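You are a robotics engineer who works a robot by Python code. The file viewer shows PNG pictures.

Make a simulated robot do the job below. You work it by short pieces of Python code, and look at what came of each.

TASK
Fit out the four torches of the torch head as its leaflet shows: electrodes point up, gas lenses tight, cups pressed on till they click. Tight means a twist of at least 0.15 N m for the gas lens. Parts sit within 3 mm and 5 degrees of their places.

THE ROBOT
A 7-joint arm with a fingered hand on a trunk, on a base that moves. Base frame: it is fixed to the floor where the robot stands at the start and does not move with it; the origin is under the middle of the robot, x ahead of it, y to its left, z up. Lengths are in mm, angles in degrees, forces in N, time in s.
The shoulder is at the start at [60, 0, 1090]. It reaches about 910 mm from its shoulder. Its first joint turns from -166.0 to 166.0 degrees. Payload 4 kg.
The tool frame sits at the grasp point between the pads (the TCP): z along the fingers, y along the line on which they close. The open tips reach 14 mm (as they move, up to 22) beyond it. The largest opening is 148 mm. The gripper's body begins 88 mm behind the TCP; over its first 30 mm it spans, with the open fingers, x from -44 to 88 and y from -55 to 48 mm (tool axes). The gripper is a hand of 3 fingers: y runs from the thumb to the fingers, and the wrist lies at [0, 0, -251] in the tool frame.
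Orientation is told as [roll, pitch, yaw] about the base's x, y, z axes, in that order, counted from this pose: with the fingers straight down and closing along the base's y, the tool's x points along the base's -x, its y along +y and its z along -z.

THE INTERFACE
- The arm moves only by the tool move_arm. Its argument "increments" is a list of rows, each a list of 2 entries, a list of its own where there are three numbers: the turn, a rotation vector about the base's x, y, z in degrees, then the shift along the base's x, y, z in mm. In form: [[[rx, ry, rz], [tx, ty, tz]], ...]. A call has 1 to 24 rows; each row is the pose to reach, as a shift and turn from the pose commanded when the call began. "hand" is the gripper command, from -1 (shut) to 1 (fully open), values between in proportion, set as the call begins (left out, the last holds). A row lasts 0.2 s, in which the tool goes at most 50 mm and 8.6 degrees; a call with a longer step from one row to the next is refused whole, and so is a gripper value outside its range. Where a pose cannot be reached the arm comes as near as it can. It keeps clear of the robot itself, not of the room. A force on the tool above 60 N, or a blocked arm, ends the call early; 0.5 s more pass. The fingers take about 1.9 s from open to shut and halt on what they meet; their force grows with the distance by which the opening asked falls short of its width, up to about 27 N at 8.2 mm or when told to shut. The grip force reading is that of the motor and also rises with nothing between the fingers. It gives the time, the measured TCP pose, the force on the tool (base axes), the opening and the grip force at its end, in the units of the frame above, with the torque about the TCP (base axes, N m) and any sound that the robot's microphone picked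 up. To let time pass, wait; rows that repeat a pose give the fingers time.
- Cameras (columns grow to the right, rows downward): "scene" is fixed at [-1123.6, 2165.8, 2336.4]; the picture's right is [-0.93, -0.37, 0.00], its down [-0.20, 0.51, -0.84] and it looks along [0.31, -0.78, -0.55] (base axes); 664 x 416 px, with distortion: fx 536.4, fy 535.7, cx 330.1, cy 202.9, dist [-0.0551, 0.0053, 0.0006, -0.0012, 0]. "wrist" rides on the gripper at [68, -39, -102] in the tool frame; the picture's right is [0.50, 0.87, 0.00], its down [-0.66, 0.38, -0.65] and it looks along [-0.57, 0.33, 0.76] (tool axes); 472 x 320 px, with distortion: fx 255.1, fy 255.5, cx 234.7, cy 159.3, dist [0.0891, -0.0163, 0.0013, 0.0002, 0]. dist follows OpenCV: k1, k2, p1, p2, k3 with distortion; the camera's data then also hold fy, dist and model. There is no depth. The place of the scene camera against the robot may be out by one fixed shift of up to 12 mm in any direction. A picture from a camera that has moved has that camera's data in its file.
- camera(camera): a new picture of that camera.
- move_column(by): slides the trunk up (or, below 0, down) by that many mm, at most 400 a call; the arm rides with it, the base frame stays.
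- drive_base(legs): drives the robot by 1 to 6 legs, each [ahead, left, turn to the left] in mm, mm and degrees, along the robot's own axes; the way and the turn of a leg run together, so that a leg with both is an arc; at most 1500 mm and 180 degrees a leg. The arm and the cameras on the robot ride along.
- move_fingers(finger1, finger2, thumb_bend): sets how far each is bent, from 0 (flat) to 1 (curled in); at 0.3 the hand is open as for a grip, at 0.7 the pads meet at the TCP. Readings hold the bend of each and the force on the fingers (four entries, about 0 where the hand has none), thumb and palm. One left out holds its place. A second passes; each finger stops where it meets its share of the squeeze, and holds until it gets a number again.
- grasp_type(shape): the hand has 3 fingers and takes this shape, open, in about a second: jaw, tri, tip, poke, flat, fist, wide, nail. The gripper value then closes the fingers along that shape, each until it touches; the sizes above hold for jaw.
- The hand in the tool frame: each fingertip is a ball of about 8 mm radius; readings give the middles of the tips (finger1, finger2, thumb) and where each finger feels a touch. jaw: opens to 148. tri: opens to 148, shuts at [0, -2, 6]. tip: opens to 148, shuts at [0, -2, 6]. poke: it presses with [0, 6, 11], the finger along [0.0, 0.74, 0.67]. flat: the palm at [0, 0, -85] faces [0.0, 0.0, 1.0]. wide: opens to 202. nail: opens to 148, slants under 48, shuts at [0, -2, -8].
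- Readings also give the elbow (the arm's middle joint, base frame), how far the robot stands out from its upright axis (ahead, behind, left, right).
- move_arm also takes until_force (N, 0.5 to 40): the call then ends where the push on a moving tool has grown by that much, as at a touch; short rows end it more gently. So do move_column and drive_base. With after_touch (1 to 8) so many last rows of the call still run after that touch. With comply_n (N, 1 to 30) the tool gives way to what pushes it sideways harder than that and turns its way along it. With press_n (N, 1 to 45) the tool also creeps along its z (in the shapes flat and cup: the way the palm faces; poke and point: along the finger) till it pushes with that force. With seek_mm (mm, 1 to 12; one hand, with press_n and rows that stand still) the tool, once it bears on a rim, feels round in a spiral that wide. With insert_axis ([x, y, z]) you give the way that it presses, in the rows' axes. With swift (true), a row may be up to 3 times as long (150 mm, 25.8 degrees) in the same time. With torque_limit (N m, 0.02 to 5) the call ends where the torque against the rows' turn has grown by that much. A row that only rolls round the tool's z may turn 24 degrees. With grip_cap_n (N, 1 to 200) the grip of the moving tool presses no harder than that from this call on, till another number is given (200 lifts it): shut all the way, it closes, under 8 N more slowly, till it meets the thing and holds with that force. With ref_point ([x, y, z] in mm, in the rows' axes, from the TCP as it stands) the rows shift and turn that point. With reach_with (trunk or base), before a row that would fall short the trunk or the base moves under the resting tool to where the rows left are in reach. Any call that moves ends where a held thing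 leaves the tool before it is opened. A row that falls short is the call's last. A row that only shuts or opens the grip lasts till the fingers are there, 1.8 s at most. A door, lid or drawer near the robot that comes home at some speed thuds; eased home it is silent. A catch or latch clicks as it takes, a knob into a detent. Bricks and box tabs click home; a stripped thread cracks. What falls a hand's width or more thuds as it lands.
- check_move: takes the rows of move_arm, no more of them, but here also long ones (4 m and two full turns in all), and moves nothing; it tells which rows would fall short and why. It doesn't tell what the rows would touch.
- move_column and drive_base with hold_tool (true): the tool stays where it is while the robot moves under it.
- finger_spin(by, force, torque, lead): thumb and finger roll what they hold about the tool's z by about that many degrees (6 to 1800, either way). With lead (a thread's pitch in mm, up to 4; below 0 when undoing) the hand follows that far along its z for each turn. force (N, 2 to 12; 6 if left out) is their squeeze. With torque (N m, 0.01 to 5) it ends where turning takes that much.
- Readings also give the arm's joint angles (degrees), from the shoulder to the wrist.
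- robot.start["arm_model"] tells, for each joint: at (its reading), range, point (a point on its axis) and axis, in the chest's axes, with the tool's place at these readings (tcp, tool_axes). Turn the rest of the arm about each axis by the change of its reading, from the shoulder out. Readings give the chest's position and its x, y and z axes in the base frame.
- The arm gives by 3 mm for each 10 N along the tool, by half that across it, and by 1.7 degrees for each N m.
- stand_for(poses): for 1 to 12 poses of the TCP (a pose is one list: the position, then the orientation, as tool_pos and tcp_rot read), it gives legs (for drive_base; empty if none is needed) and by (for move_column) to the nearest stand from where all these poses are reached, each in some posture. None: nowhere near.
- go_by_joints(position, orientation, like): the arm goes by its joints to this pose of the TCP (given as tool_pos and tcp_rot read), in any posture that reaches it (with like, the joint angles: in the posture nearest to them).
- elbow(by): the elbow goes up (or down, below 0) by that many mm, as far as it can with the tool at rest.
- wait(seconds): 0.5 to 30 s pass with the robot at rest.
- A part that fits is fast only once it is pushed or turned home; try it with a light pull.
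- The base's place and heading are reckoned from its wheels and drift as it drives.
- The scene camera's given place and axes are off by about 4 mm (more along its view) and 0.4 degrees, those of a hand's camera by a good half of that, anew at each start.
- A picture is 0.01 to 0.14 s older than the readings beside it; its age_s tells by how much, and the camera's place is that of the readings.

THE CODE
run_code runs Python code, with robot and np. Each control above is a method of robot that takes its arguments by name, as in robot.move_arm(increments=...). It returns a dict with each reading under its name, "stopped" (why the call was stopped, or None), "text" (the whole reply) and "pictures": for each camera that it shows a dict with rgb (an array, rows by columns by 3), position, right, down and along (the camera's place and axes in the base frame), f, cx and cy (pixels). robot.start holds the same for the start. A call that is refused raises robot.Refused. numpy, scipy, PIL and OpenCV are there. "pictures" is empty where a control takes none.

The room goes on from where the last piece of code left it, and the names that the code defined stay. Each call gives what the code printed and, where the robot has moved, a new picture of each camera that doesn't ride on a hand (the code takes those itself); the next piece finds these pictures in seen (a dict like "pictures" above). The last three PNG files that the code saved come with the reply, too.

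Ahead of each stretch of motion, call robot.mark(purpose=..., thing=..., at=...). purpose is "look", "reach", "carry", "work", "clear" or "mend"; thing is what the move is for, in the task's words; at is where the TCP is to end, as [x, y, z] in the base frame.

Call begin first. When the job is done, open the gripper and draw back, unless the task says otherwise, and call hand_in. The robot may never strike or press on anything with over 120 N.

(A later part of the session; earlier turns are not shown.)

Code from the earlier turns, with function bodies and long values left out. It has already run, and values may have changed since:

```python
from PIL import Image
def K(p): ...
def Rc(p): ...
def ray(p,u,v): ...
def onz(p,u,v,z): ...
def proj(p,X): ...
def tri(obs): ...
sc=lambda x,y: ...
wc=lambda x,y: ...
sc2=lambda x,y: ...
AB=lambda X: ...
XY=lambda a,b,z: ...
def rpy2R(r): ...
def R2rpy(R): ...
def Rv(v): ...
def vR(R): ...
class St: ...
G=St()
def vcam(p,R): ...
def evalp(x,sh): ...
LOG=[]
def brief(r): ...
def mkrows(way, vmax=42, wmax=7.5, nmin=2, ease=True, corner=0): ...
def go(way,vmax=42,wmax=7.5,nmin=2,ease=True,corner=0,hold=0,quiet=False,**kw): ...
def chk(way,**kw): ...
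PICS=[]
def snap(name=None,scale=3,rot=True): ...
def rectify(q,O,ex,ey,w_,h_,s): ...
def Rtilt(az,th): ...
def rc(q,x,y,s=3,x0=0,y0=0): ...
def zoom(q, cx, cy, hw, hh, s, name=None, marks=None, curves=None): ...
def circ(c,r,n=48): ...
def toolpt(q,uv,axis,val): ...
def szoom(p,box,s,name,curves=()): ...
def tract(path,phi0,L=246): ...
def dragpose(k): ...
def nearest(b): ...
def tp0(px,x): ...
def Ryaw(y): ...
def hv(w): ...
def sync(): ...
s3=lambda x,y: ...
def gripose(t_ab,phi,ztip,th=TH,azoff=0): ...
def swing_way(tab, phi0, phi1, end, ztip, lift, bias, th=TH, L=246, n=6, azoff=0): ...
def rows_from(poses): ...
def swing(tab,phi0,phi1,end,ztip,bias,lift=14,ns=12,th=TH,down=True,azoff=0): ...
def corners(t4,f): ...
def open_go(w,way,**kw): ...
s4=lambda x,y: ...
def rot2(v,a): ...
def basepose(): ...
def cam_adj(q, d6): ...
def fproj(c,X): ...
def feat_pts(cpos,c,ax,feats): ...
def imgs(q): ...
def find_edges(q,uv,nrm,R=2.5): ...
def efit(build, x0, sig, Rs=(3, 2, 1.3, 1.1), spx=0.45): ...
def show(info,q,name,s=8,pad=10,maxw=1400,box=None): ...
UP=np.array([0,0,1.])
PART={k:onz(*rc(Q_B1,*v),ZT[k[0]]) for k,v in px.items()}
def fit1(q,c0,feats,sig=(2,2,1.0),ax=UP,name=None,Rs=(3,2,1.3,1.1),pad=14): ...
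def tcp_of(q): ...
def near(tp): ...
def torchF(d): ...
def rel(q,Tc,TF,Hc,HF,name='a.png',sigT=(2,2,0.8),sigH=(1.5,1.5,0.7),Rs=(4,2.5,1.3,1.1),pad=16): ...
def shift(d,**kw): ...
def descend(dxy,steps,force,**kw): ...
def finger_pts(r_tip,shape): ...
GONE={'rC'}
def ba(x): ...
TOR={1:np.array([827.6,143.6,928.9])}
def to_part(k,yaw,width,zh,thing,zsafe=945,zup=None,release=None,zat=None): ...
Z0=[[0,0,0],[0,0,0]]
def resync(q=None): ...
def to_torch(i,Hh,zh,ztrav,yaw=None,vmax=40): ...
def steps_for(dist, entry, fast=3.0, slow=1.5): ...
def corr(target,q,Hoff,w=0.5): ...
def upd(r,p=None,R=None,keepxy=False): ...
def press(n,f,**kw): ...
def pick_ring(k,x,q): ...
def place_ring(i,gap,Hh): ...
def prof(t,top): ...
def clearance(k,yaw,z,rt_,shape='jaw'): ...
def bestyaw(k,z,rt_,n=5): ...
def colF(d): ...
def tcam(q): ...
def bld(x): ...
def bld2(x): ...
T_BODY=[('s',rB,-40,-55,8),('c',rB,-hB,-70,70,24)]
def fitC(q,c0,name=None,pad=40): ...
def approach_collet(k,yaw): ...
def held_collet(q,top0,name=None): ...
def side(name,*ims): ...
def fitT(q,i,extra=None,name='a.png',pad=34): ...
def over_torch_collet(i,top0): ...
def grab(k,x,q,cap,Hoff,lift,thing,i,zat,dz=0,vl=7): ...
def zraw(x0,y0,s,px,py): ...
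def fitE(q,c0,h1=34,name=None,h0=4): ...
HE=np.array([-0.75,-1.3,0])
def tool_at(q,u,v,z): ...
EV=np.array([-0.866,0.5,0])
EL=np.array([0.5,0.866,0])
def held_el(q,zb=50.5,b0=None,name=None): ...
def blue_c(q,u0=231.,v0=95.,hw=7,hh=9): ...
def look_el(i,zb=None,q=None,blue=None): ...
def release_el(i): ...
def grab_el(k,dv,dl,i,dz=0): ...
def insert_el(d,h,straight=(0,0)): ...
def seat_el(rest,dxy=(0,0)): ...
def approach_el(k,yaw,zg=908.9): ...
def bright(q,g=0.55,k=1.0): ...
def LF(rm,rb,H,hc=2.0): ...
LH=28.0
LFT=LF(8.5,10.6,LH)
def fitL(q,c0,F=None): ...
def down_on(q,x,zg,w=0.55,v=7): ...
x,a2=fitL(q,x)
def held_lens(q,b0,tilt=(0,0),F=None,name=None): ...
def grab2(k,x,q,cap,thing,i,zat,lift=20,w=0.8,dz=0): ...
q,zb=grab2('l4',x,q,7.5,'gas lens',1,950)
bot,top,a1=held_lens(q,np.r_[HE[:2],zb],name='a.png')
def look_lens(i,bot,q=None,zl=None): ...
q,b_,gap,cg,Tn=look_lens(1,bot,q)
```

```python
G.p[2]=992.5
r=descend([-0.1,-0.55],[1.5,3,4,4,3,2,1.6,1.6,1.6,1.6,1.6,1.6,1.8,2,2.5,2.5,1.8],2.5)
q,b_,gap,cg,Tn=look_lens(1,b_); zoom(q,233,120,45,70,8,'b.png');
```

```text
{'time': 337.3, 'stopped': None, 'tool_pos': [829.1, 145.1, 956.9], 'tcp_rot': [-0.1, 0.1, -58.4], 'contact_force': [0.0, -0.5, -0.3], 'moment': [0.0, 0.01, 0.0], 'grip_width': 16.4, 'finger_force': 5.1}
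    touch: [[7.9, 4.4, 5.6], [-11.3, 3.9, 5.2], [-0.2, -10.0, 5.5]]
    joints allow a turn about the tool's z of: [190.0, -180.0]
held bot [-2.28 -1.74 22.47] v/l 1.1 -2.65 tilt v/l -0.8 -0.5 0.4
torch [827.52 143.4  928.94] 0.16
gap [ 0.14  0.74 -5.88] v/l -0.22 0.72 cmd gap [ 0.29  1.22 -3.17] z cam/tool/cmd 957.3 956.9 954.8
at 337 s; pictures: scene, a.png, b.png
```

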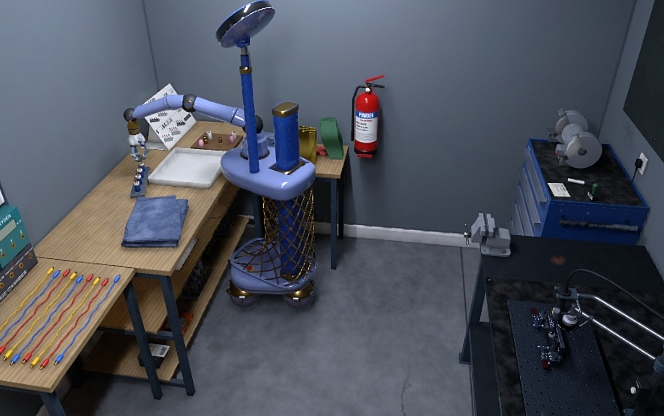

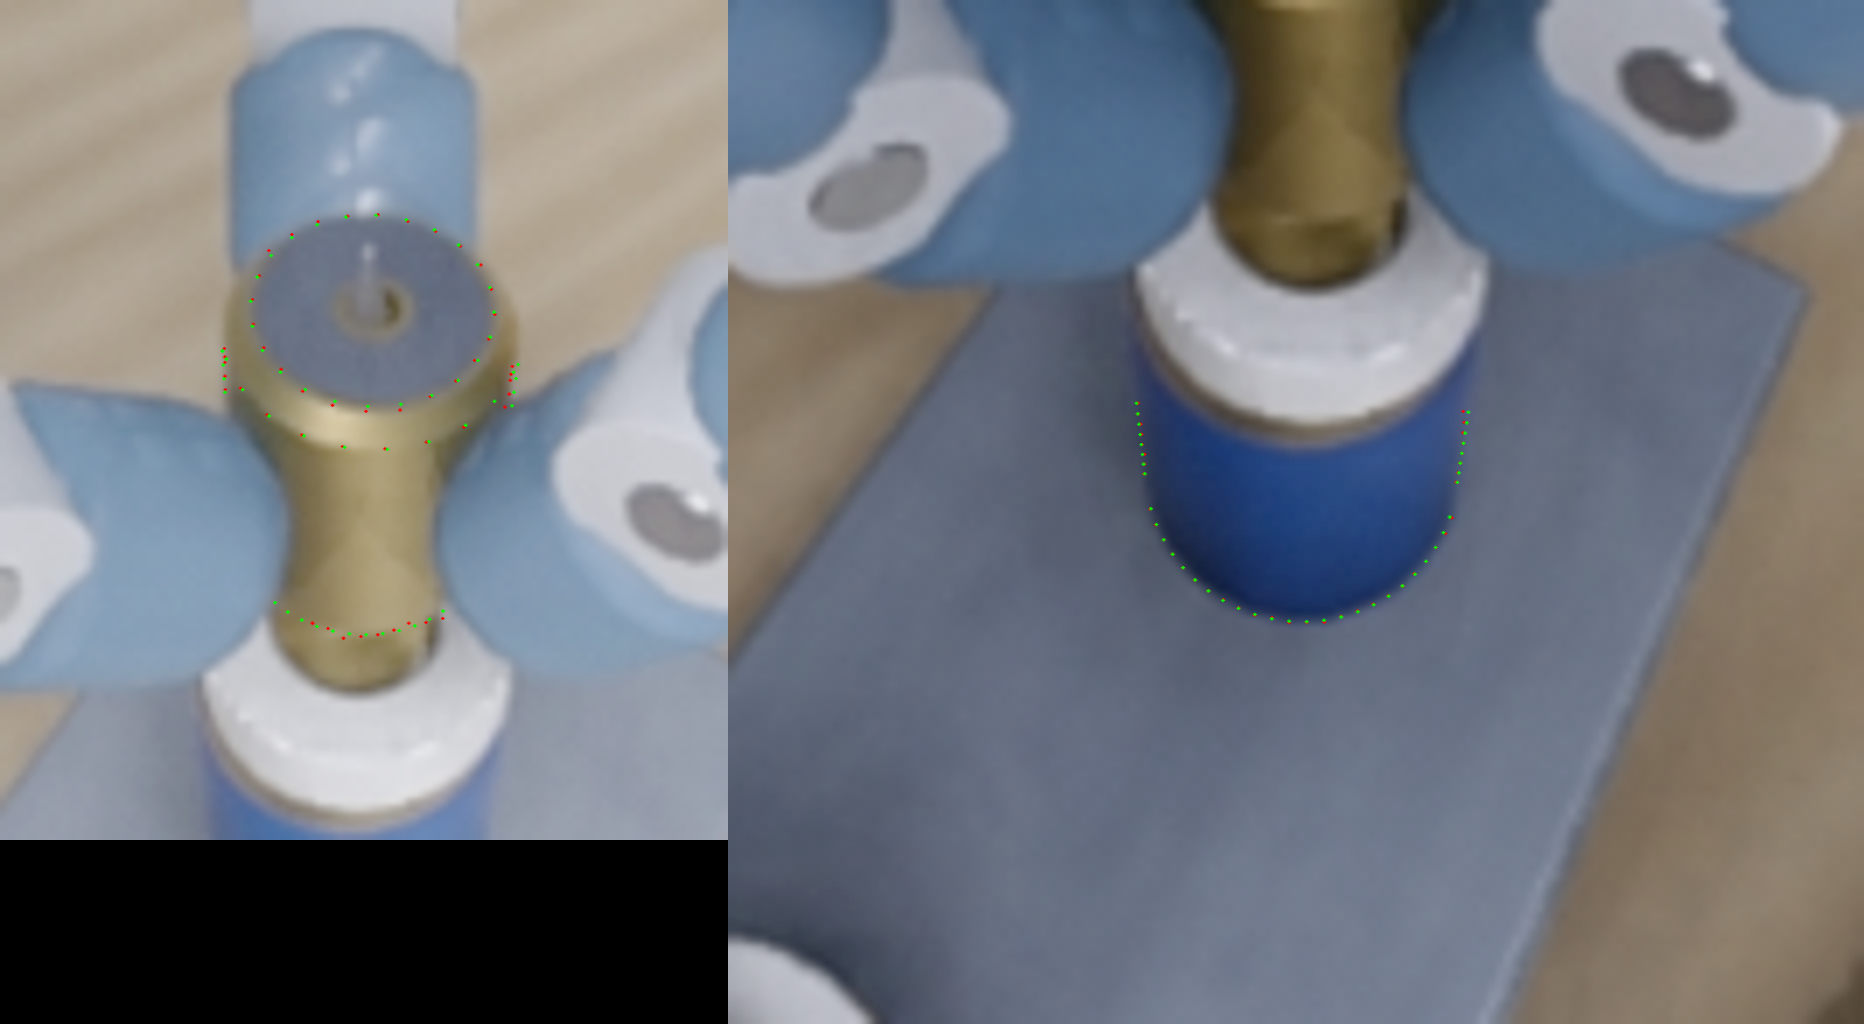

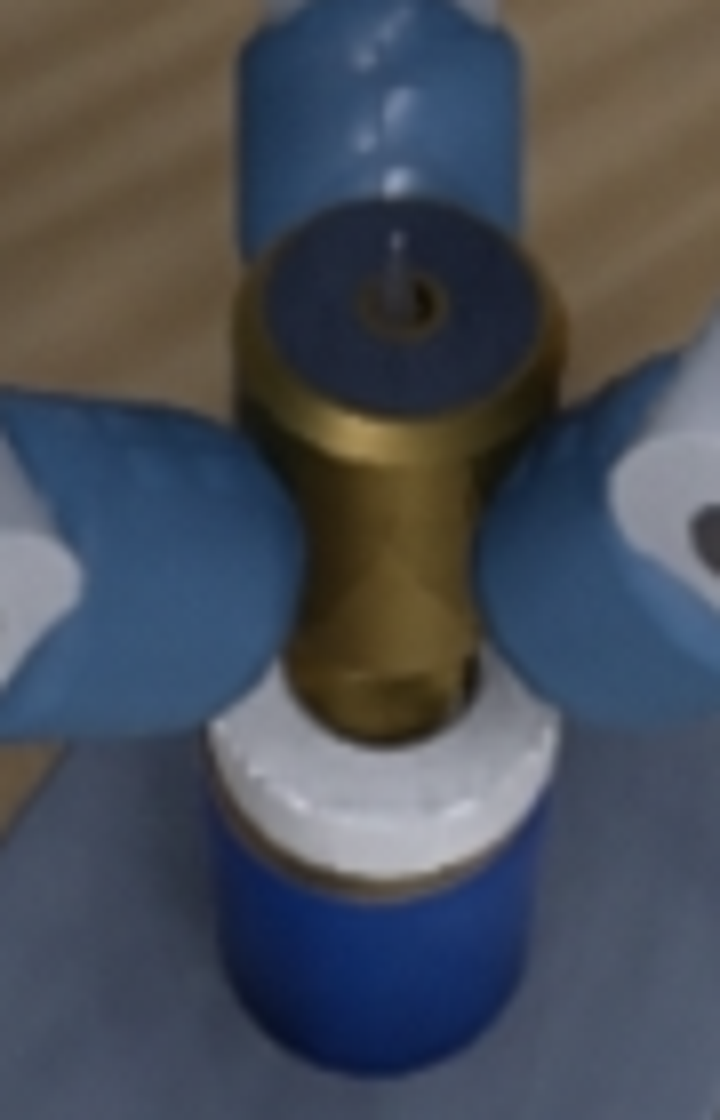

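```python
r=descend([0.15,0.7],[1.2,1.5,1.3]+[1.1]*13,3)
q,b_,gap,cg,Tn=look_lens(1,b_); zoom(q,233,120,45,70,8,'b.png');
```

```text
{'time': 340.4, 'stopped': "stopped in row 13: the force on the tool changed by as much as was asked; the commanded pose now lies on the row's line, as far along as the tool got", 'tool_pos': [828.8, 146.1, 945.2], 'tcp_rot': [-0.1, 0.1, -58.4], 'contact_force': [-0.5, -1.5, -1.1], 'moment': [-0.02, 0.0, 0.0], 'grip_width': 15.8, 'finger_force': 6.6}
    touch: [[7.7, 4.3, 5.7], [-10.9, 4.1, 5.4], [-0.2, -9.7, 5.3]]
    joints allow a turn about the tool's z of: [190.0, -180.0]
    stopped in row 13: the force on the tool changed by as much as was asked; the commanded pose now lies on the row's line, as far along as the tool got
held bot [-2.54 -1.83 22.55] v/l 1.29 -2.86 tilt v/l -0.4 0.6 0.37
torch [826.82 143.42 929.29] 0.19
gap [-0.38  0.14  5.22] v/l -0.41 -0.07 cmd gap [0.08 0.8  6.5 ] z cam/tool/cmd 946.6 945.2 945.2
at 340 s; pictures: scene, a.png, b.png
```

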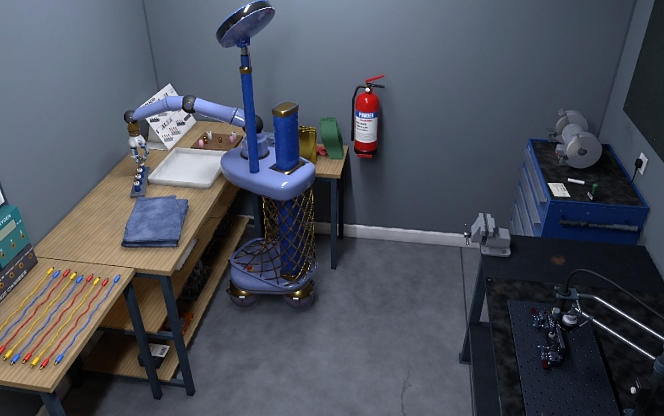

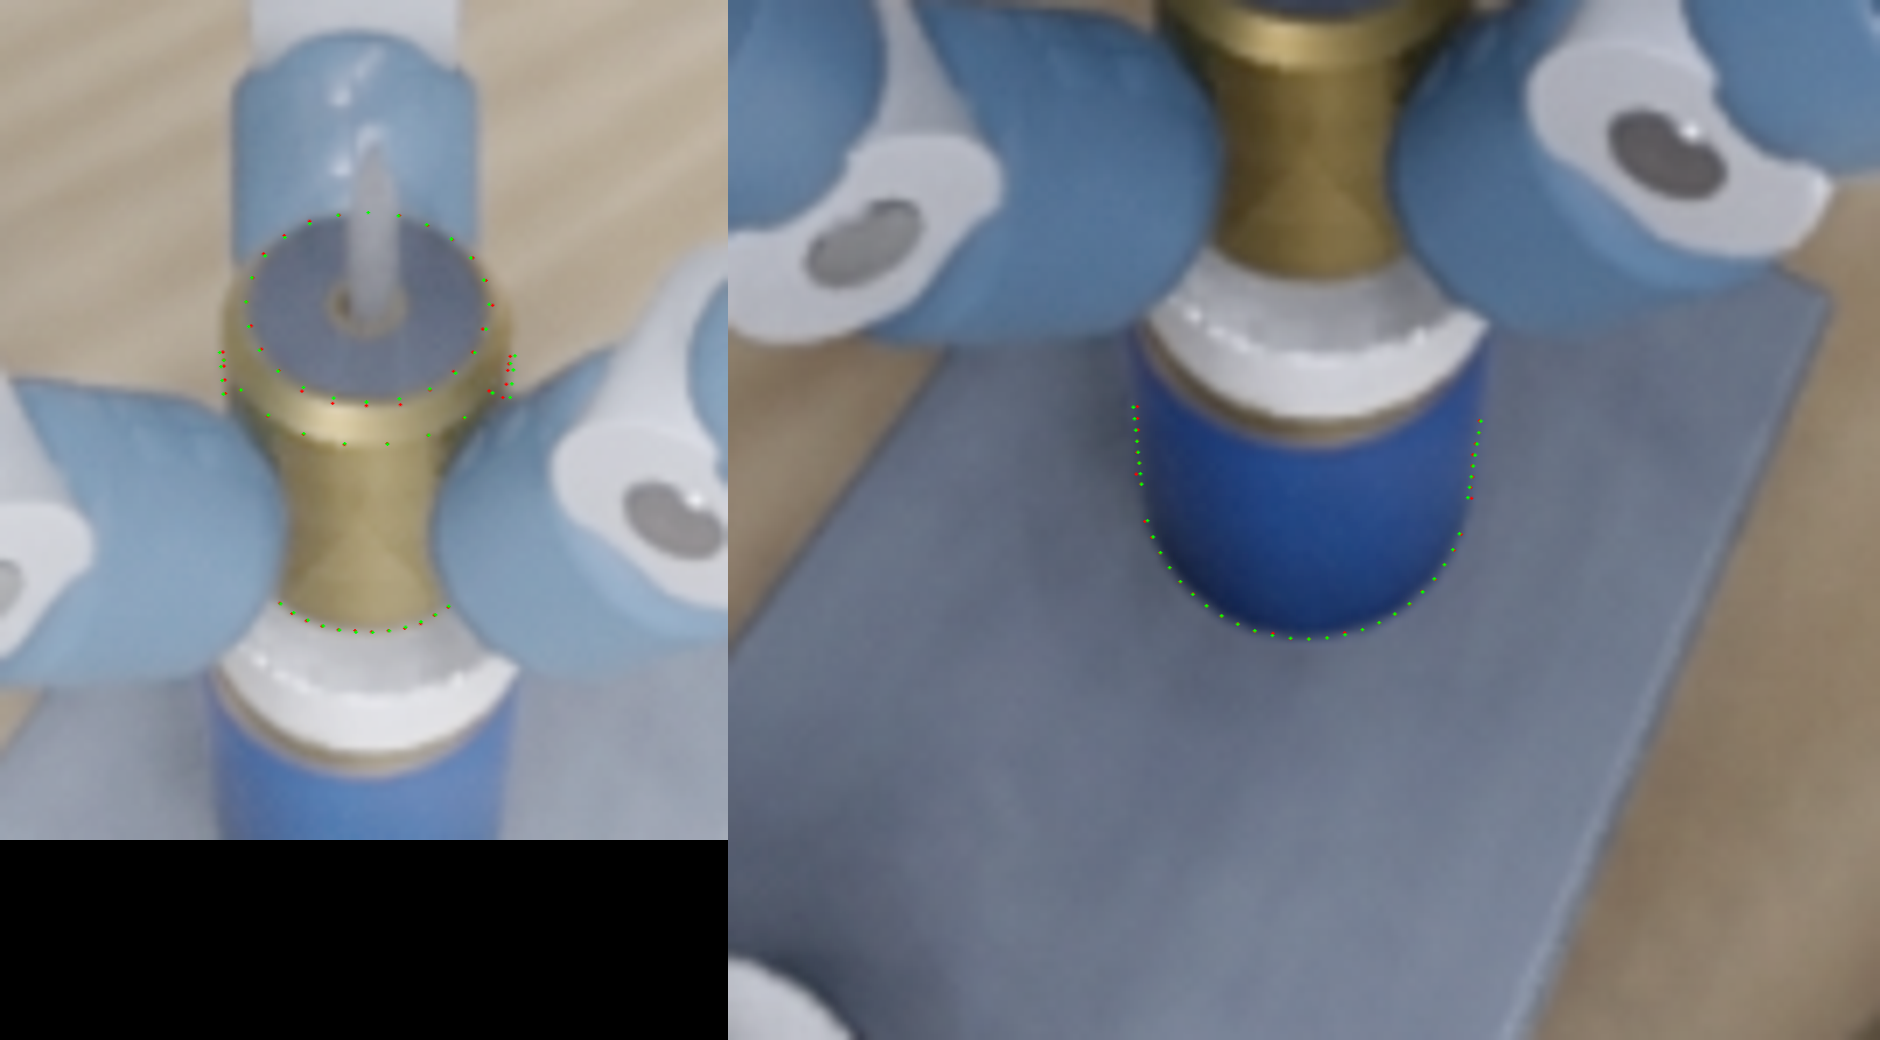

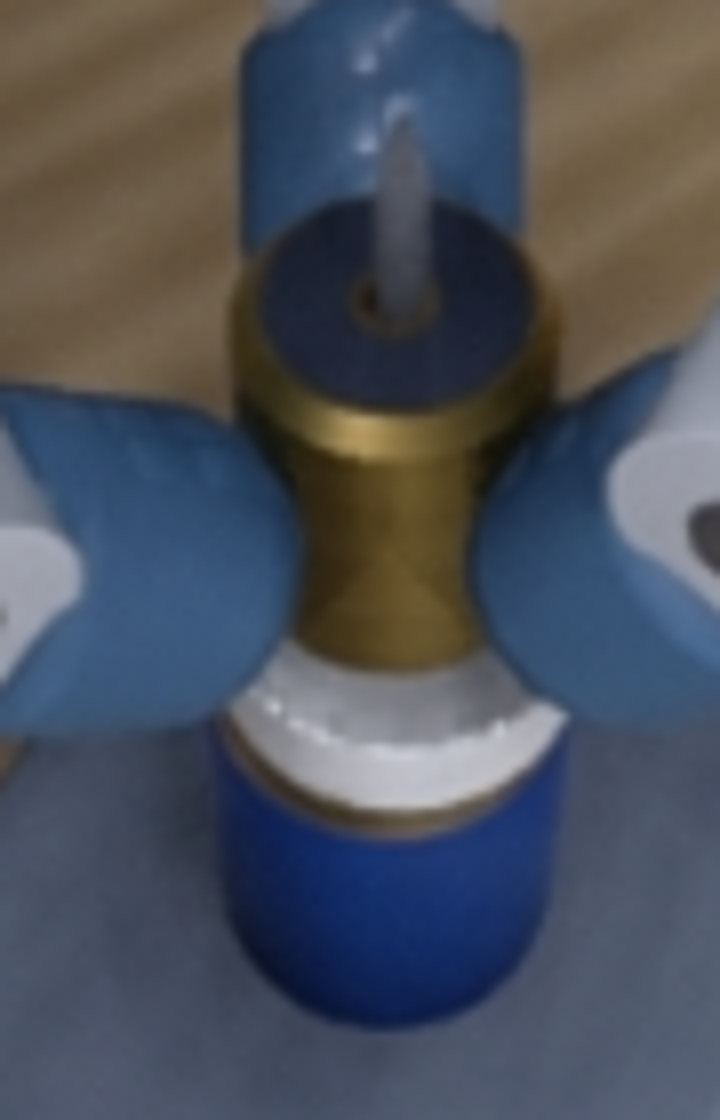

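```python
robot.mark(purpose='work',thing='gas lens',at=[829,146,941])
def roll(deg,step=20,**kw):
    n=int(np.ceil(abs(deg)/step)); rows=[[[0,0,-round(deg*(k+1)/n,2)],[0,0,0]] for k in range(n)]
    r=robot.move_arm(increments=rows,**kw)
    G.last=r; G.mp=np.array(r['tool_pos'],float); G.mR=rpy2R(r['tcp_rot']); LOG.append(r['text'])
    G.p=np.r_[G.p[:2],G.mp[2]]; G.R=Ryaw(r['tcp_rot'][2]) if r['stopped'] else Rv(np.array([0,0,-deg]))@G.R
    brief(r); print(r['finger forces']); return r
r=roll(60,15,press_n=3,torque_limit=0.15,grip_cap_n=200,hand=hv(15))
q=snap(); zoom(q,233,120,45,70,8,'b.png');
```

```text
{'time': 341.7, 'stopped': None, 'tool_pos': [828.1, 144.7, 943.9], 'tcp_rot': [-0.1, 0.1, -118.8], 'contact_force': [0.9, -0.4, 1.1], 'moment': [0.01, 0.02, 0.02], 'grip_width': 15.7, 'finger_force': 0.1}
    touch: [[7.9, 4.3, 6.1], [-10.1, 8.1, 7.1], [-0.5, -8.5, 6.2]]
    joints allow a turn about the tool's z of: [130.0, -240.0]
[1.7, 1.7, 0.0, 0.0, 1.6, 0.0]
at 342 s; pictures: scene, b.png
```

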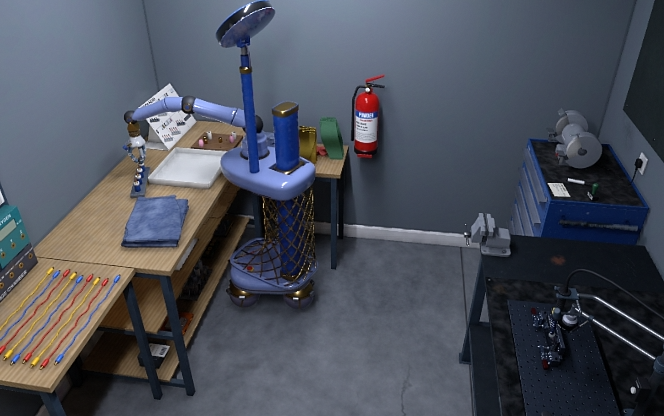

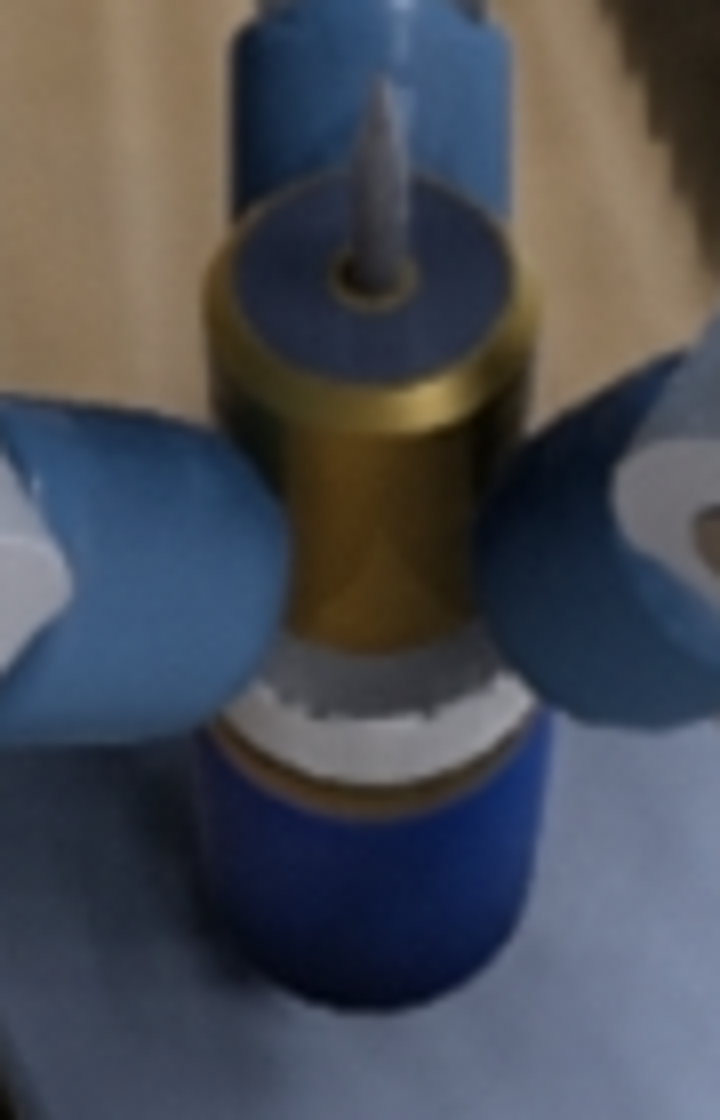

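```python
r=robot.finger_spin(by=1260,force=6,torque=0.25,lead=1.25); print(r['text'])
upd(r)
q=snap(); zoom(q,233,120,45,70,8,'b.png');
```

```text
time: 410.4
tool_pos: [830.0, 145.3, 940.4]
tcp_rot: [-0.4, -0.6, 130.8]
contact_force: [0.2, -0.1, -0.4]
mean force: [-0.22, -0.26, 0.29]
moment: [0.01, -0.04, -0.02]
grip_width: 22.3
finger_force: 0.0
shape: tip
bend: [0.64, 0.64, 0.64]
finger forces: [0.0, 0.0, 0.0, 0.0, 0.1, 0.1]
fingertips: [[16.6, 10.5, 5.3], [-17.2, 11.1, 5.8], [0.3, -19.1, 6.1]]
joint angles: [-37.0, 66.5, -18.2, 43.3, 18.2, 72.1, 152.5]
elbow: [523.0, 57.8, 1259.6]
trunk travel left (down, up): [-590.0, 0.0]
robot x, y, heading: [167.4, -66.5, -10.7]
stands out: [719.0, 308.0, 382.0, 325.0]
chest position: [172.7, -65.5, 1155.0]
chest axes: [[0.9831, -0.1832, -0.0001], [0.1832, 0.9831, -0.0002], [0.0001, 0.0002, 1.0]]
fingers rolled: 1190.0
strokes: 8
at 410 s; pictures: scene, b.png
```

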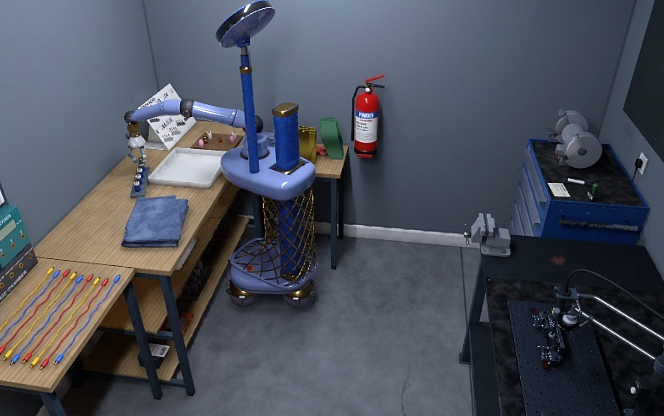

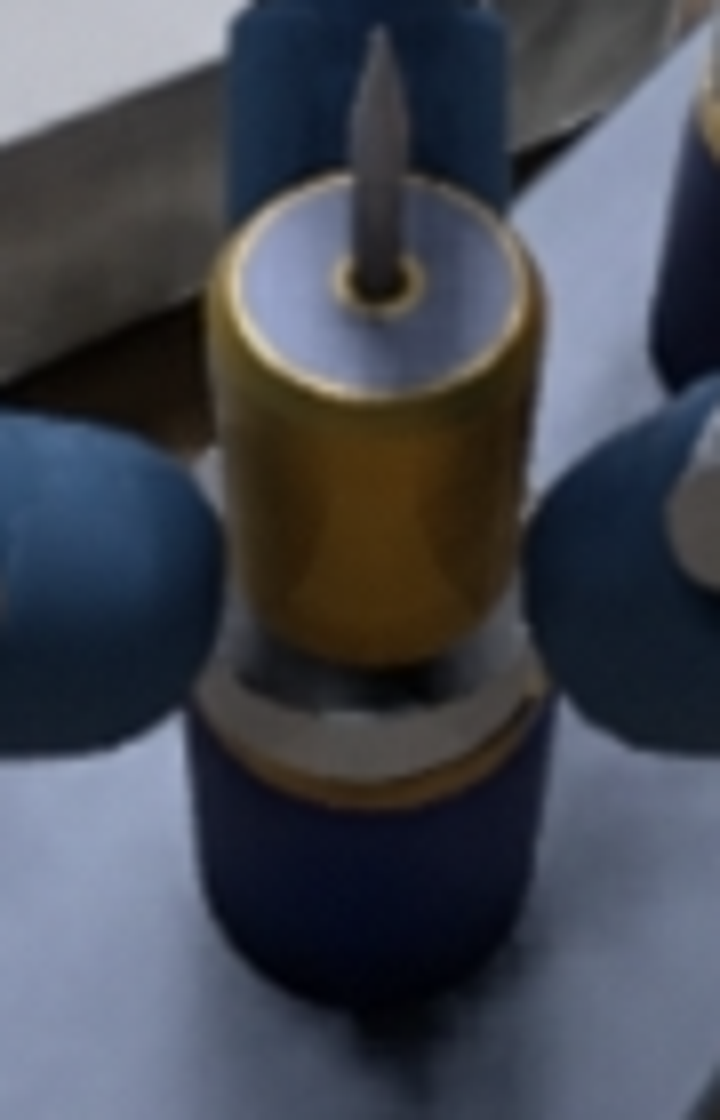

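```python
print({k:v for k,v in r.items() if k in('stopped','fingers rolled','strokes')}, list(r.keys()))
def lens_h(q,i,h0,F2=None):
    qb=bright(q,0.6); Tn=fitT(qb,i,extra=[],name=None)
    FL=[('c',8.5,LH,0,345,24),('c',10.6,LH-2,-60,60,10),('c',10.3,0,-35,35,10)]
    def b(x): return [(qb,qb,np.r_[x[:2],x[2]],UP,T_BODY),(qb,qb,np.r_[x[:2],x[2]+x[3]],UP,FL)]
    x,_,_=efit(b,np.r_[Tn,h0],(1,1,.6,2),Rs=(4,3,2))
    x,sd_,inf=efit(b,x,(1,1,.6,2),Rs=(1.5,1.2)); print('lens bottom rel stud top',round(x[3],2),'+-',round(sd_[3],2),x[:3],round(inf['rms'],2)); return x[3],show(inf,qb,None,s=7,pad=26)
h3,a3=lens_h(q,1,-9); h2,a2=lens_h(PICS[-2],1,-6); h1,a1=lens_h(PICS[-3],1,-6); side('a.png',a1,a2,a3)
```

```text
{'stopped': None, 'fingers rolled': 1190.0, 'strokes': 8} ['stopped', 'text', 'time', 'tool_pos', 'tcp_rot', 'contact_force', 'mean force', 'moment', 'grip_width', 'finger_force', 'shape', 'bend', 'finger forces', 'fingertips', 'joint angles', 'elbow', 'trunk travel left (down, up)', 'robot x, y, heading', 'stands out', 'chest position', 'chest axes', 'fingers rolled', 'strokes', 'pictures']
torch [829.17 146.28 929.1 ] 0.14
lens bottom rel stud top -8.81 +- 0.3 [829.49 146.19 929.98] 0.49
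torch [825.76 145.84 930.  ] 0.2
lens bottom rel stud top -5.58 +- 0.3 [825.88 145.85 930.11] 0.36
torch [826.94 143.34 929.13] 0.19
lens bottom rel stud top -4.91 +- 0.3 [827.03 143.46 929.11] 0.37
at 410 s; pictures: a.png
```

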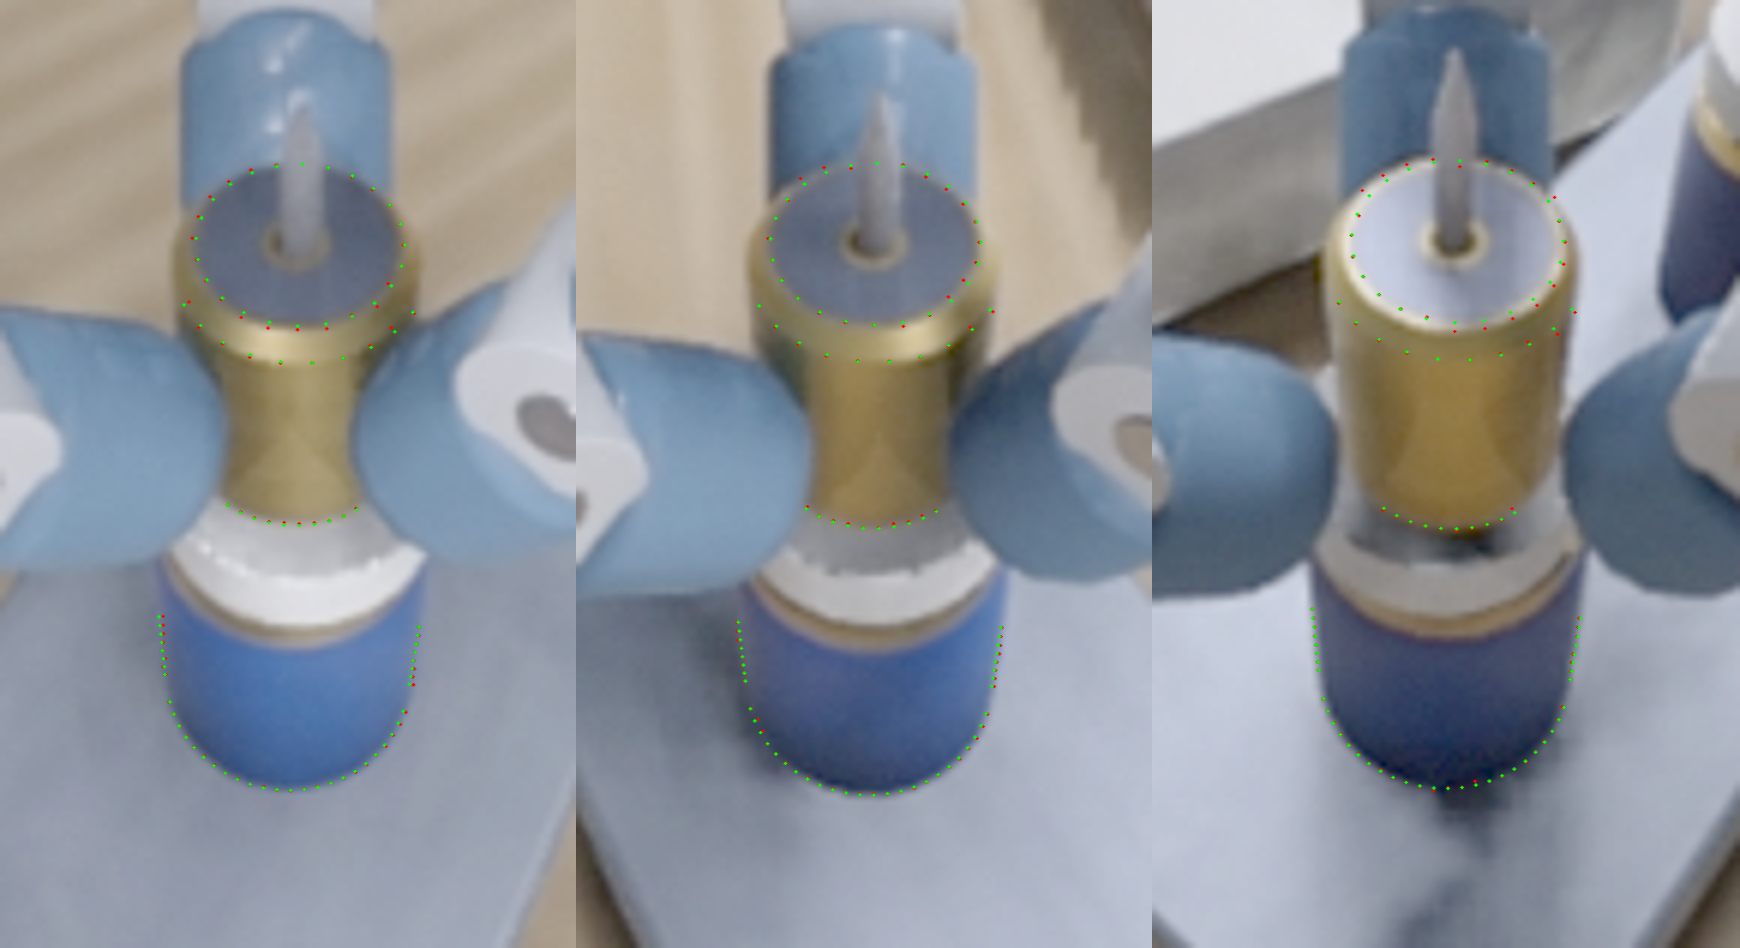

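```python
def roll(deg,step=20,lead=0,pre=0,quiet=False,dxy=(0,0),**kw):
    n=int(np.ceil(abs(deg)/step-1e-9)); rows=[Z0]*pre+[[[0,0,-round(deg*(k+1)/n,2)],[0,0,0]] for k in range(n)]
    if lead:
        for k in range(n): rows[pre+k][1]=[0,0,-round(lead*deg*(k+1)/n/360,2)]
    y0=G.last['joint angles'][6]
    r=robot.move_arm(increments=rows,**kw)
    G.last=r; G.mp=np.array(r['tool_pos'],float); G.mR=rpy2R(r['tcp_rot']); LOG.append(r['text'])
    G.p=np.r_[G.p[:2],G.mp[2]]; G.R=G.mR.copy() if r['stopped'] else Rv(np.array([0,0,-deg]))@G.R
    print('t',r['time'],'pos',r['tool_pos'],r['tcp_rot'],'F',r['contact_force'],'M',r['moment'],'w',r['grip_width'],r['finger forces'],'j7',r['joint angles'][6],'turned',round(r['joint angles'][6]-y0,1),r['stopped'],[l for l in r['text'].split('\n') if 'sound' in l or 'hear' in l]); return r
r=roll(-290,23,hand=hv(25))
r=roll(230,10,pre=1,hand=-1,torque_limit=0.2)
print(r['text'])
q=snap(); h3,a3=lens_h(q,1,-9.5); Image.fromarray(a3).save('a.png')
```

```text
t 413.5 pos [830.4, 145.5, 940.6] [-0.2, -0.2, 61.3] F [0.0, 0.4, -0.8] M [-0.02, 0.02, 0.03] w 24.0 [0.0, 0.1, 0.1, 0.0, 0.1, 0.0] j7 -121.2 turned -273.7 None []
t 419.3 pos [828.4, 145.8, 938.6] [-0.8, -0.6, -169.2] F [-7.8, 1.6, 0.0] M [-0.04, 0.04, 0.01] w 15.3 [26.5, 25.9, 0.0, 0.1, 24.4, 0.0] j7 95.6 turned 216.8 None []
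time: 419.3
tool_pos: [828.4, 145.8, 938.6]
tcp_rot: [-0.8, -0.6, -169.2]
contact_force: [-7.8, 1.6, 0.0]
moment: [-0.04, 0.04, 0.01]
grip_width: 15.3
finger_force: 27.2
shape: tip
bend: [0.66, 0.67, 0.66]
finger forces: [26.5, 25.9, 0.0, 0.1, 24.4, 0.0]
fingertips: [[13.2, 8.3, 6.1], [-12.9, 6.8, 4.2], [0.5, -13.9, 5.1]]
touch: [[8.2, 5.5, 5.5], [-8.0, 5.3, 4.3], [0.6, -9.5, 5.4]]
joint angles: [-33.9, 66.6, -9.5, 41.8, 10.0, 72.8, 95.6]
elbow: [529.7, 44.4, 1256.8]
joints allow a turn about the tool's z of: [80.0, -280.0]
trunk travel left (down, up): [-590.0, 0.0]
robot x, y, heading: [167.4, -66.5, -10.6]
stands out: [684.0, 308.0, 415.0, 325.0]
chest position: [172.4, -65.4, 1154.9]
chest axes: [[0.9831, -0.1831, 0.0002], [0.1831, 0.9831, -0.0002], [-0.0002, 0.0002, 1.0]]
torch [827.01 146.7  929.39] 0.17
lens bottom rel stud top -9.85 +- 0.3 [827.38 147.01 930.67] 0.45
at 419 s; pictures: scene, a.png
```

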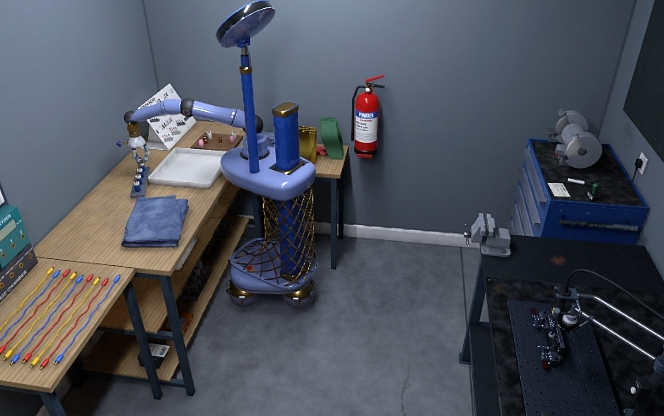

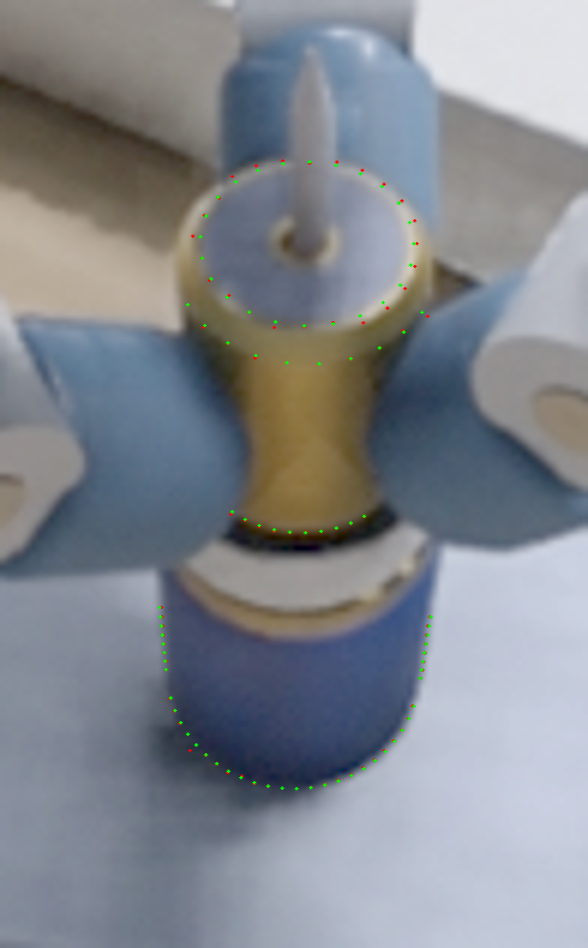

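```python
def after(r,aimR=None,dxy=(0,0),y0=0):
    G.last=r; G.mp=np.array(r['tool_pos'],float); G.mR=rpy2R(r['tcp_rot']); LOG.append(r['text'])
    G.p=np.r_[G.p[:2]+np.array(dxy[:2]),G.mp[2]]; G.R=G.mR.copy() if (r['stopped'] or aimR is None) else aimR
    print('t',r['time'],'pos',r['tool_pos'],r['tcp_rot'],'F',r['contact_force'],'M',r['moment'],'w',r['grip_width'],r['finger forces'],'j7',r['joint angles'][6],r['stopped'],[l for l in r['text'].split('\n') if 'sound' in l or 'hear' in l])
def turn_fix(deg,dxy,step=8,pre=0,**kw):
    n=int(np.ceil(deg/step)); yaw=np.degrees(np.arctan2(-G.R[0,1],G.R[1,1])); R0=Ryaw(yaw); e=vR(R0@G.R.T); print('level by',e,yaw)
    rows=[Z0]*pre
    for k in range(n):
        f=min(1,(k+1)/3); R=Rv(np.array([0,0,-deg*(k+1)/n]))@Rv(e*f)
        rows.append([np.round(vR(R),3).tolist(),[round(dxy[0]*f,2),round(dxy[1]*f,2),0]])
    r=robot.move_arm(increments=rows,**kw); after(r,Ryaw(yaw-deg),dxy); return r
print(G.p,G.R)
r=turn_fix(64,(-1.7,0.35),torque_limit=0.2)
```

```text
[830.  145.3 938.6] [[ 0.98  0.19 -0.01]
 [ 0.19 -0.98  0.  ]
 [-0.01 -0.01 -1.  ]]
level by [-0.28 -0.66 -0.  ] -169.20418878169127
t 421.3 pos [828.8, 147.8, 940.2] [-0.2, 0.3, 127.1] F [6.0, 4.3, 1.2] M [0.03, 0.0, 0.15] w 15.1 [27.8, 24.6, 0.0, 0.0, 26.9, 0.0] j7 156.0 None []
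at 421 s; pictures: scene
```

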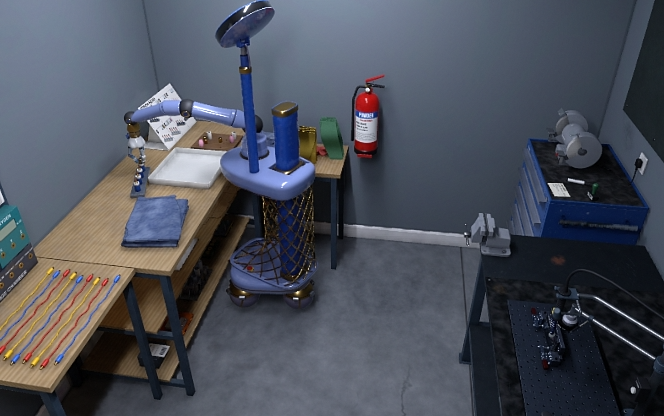

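```python
r=turn_fix(8,(0.8,0.6),step=2,torque_limit=0.12); print(r['text'])
```

```text
level by [ 0.  0. -0.] 126.79581121830874
t 423.0 pos [830.9, 144.1, 939.8] [-0.2, -0.1, 119.4] F [5.0, -2.6, 0.1] M [0.0, 0.02, 0.29] w 15.1 [27.7, 31.3, 0.1, 0.0, 22.1, 0.1] j7 163.2 stopped in row 4: the torque grew by the amount asked; the commanded pose is now the measured one []
time: 423.0
tool_pos: [830.9, 144.1, 939.8]
tcp_rot: [-0.2, -0.1, 119.4]
contact_force: [5.0, -2.6, 0.1]
moment: [0.0, 0.02, 0.29]
grip_width: 15.1
finger_force: 27.6
shape: tip
bend: [0.67, 0.66, 0.66]
finger forces: [27.7, 31.3, 0.1, 0.0, 22.1, 0.1]
fingertips: [[13.0, 6.0, 5.2], [-13.4, 9.1, 5.8], [-0.2, -13.1, 4.1]]
touch: [[8.2, 4.8, 4.8], [-10.3, 5.2, 5.5], [-0.6, -8.4, 3.2]]
joint angles: [-38.5, 66.9, -21.5, 43.4, 20.6, 72.1, 163.2]
elbow: [520.9, 62.6, 1256.8]
joints allow a turn about the tool's z of: [10.0, -360.0]
trunk travel left (down, up): [-590.0, 0.0]
robot x, y, heading: [167.4, -66.5, -10.7]
stands out: [714.0, 308.0, 379.0, 325.0]
chest position: [171.8, -65.9, 1155.0]
chest axes: [[0.9831, -0.1833, -0.0007], [0.1833, 0.9831, -0.0001], [0.0007, -0.0001, 1.0]]
stopped in row 4: the torque grew by the amount asked; the commanded pose is now the measured one
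at 423 s; pictures: scene
```

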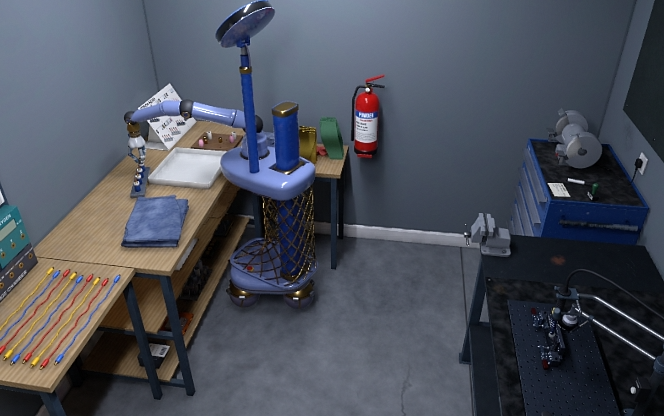

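```python
TQ={1:0.29}
def release_lens(i,w=33):
    robot.mark(purpose='clear',thing='gas lens',at=[round(G.p[0]),round(G.p[1]),1000])
    r=robot.move_arm(increments=[Z0],hand=hv(w)); upd(r); G.R=G.mR.copy()
    q=snap(); h,a=lens_h(q,i,-10); Image.fromarray(a).save('b.png'); print(r['contact_force'],r['moment'])
def approach_lens(k,yaw,width=30,zg=891.5):
    q=to_part(k,yaw,width,918,'gas lens',zsafe=950,zup=1000,zat=892); resync(q)
    x,a1=fitL(q,PART[k]); q=down_on(q,x,zg,w=0.5); x,a2=fitL(q,x); side('a.png',a1,a2); print(G.p,G.mp); return q,x
release_lens(1,30)
q,x=approach_lens('l3',-130)
```

```text
torch [829.54 145.52 929.34] 0.18
lens bottom rel stud top -9.1 +- 0.3 [829.85 145.34 930.3 ] 0.33
[-0.2, 0.6, -0.3] [0.02, 0.04, 0.02]
{'time': 428.8, 'stopped': None, 'tool_pos': [614.3, -327.1, 917.1], 'tcp_rot': [-0.2, 0.4, -129.9], 'contact_force': [0.2, -0.5, -0.2], 'moment': [0.03, 0.0, 0.01], 'grip_width': 29.0, 'finger_force': 0.1}
    joints allow a turn about the tool's z of: [210.0, -230.0]
lens [ 613.88 -328.65  869.39] 0.32 view/lat off 1.8 0.79 z 48.1
[  0.78  -1.63 -26.22]
{'time': 430.4, 'stopped': None, 'tool_pos': [613.5, -328.7, 889.8], 'tcp_rot': [-0.1, 0.4, -130.0], 'contact_force': [-0.5, -0.3, 0.0], 'moment': [-0.01, -0.05, 0.0], 'grip_width': 29.0, 'finger_force': 0.0}
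    joints allow a turn about the tool's z of: [210.0, -230.0]
lens [ 613.15 -327.96  869.62] 0.55 view/lat off 0.39 1.73 z 22.5
[ 615.26 -328.85  891.5 ] [ 613.5 -328.7  889.8]
at 430 s; pictures: scene, b.png, a.png
```

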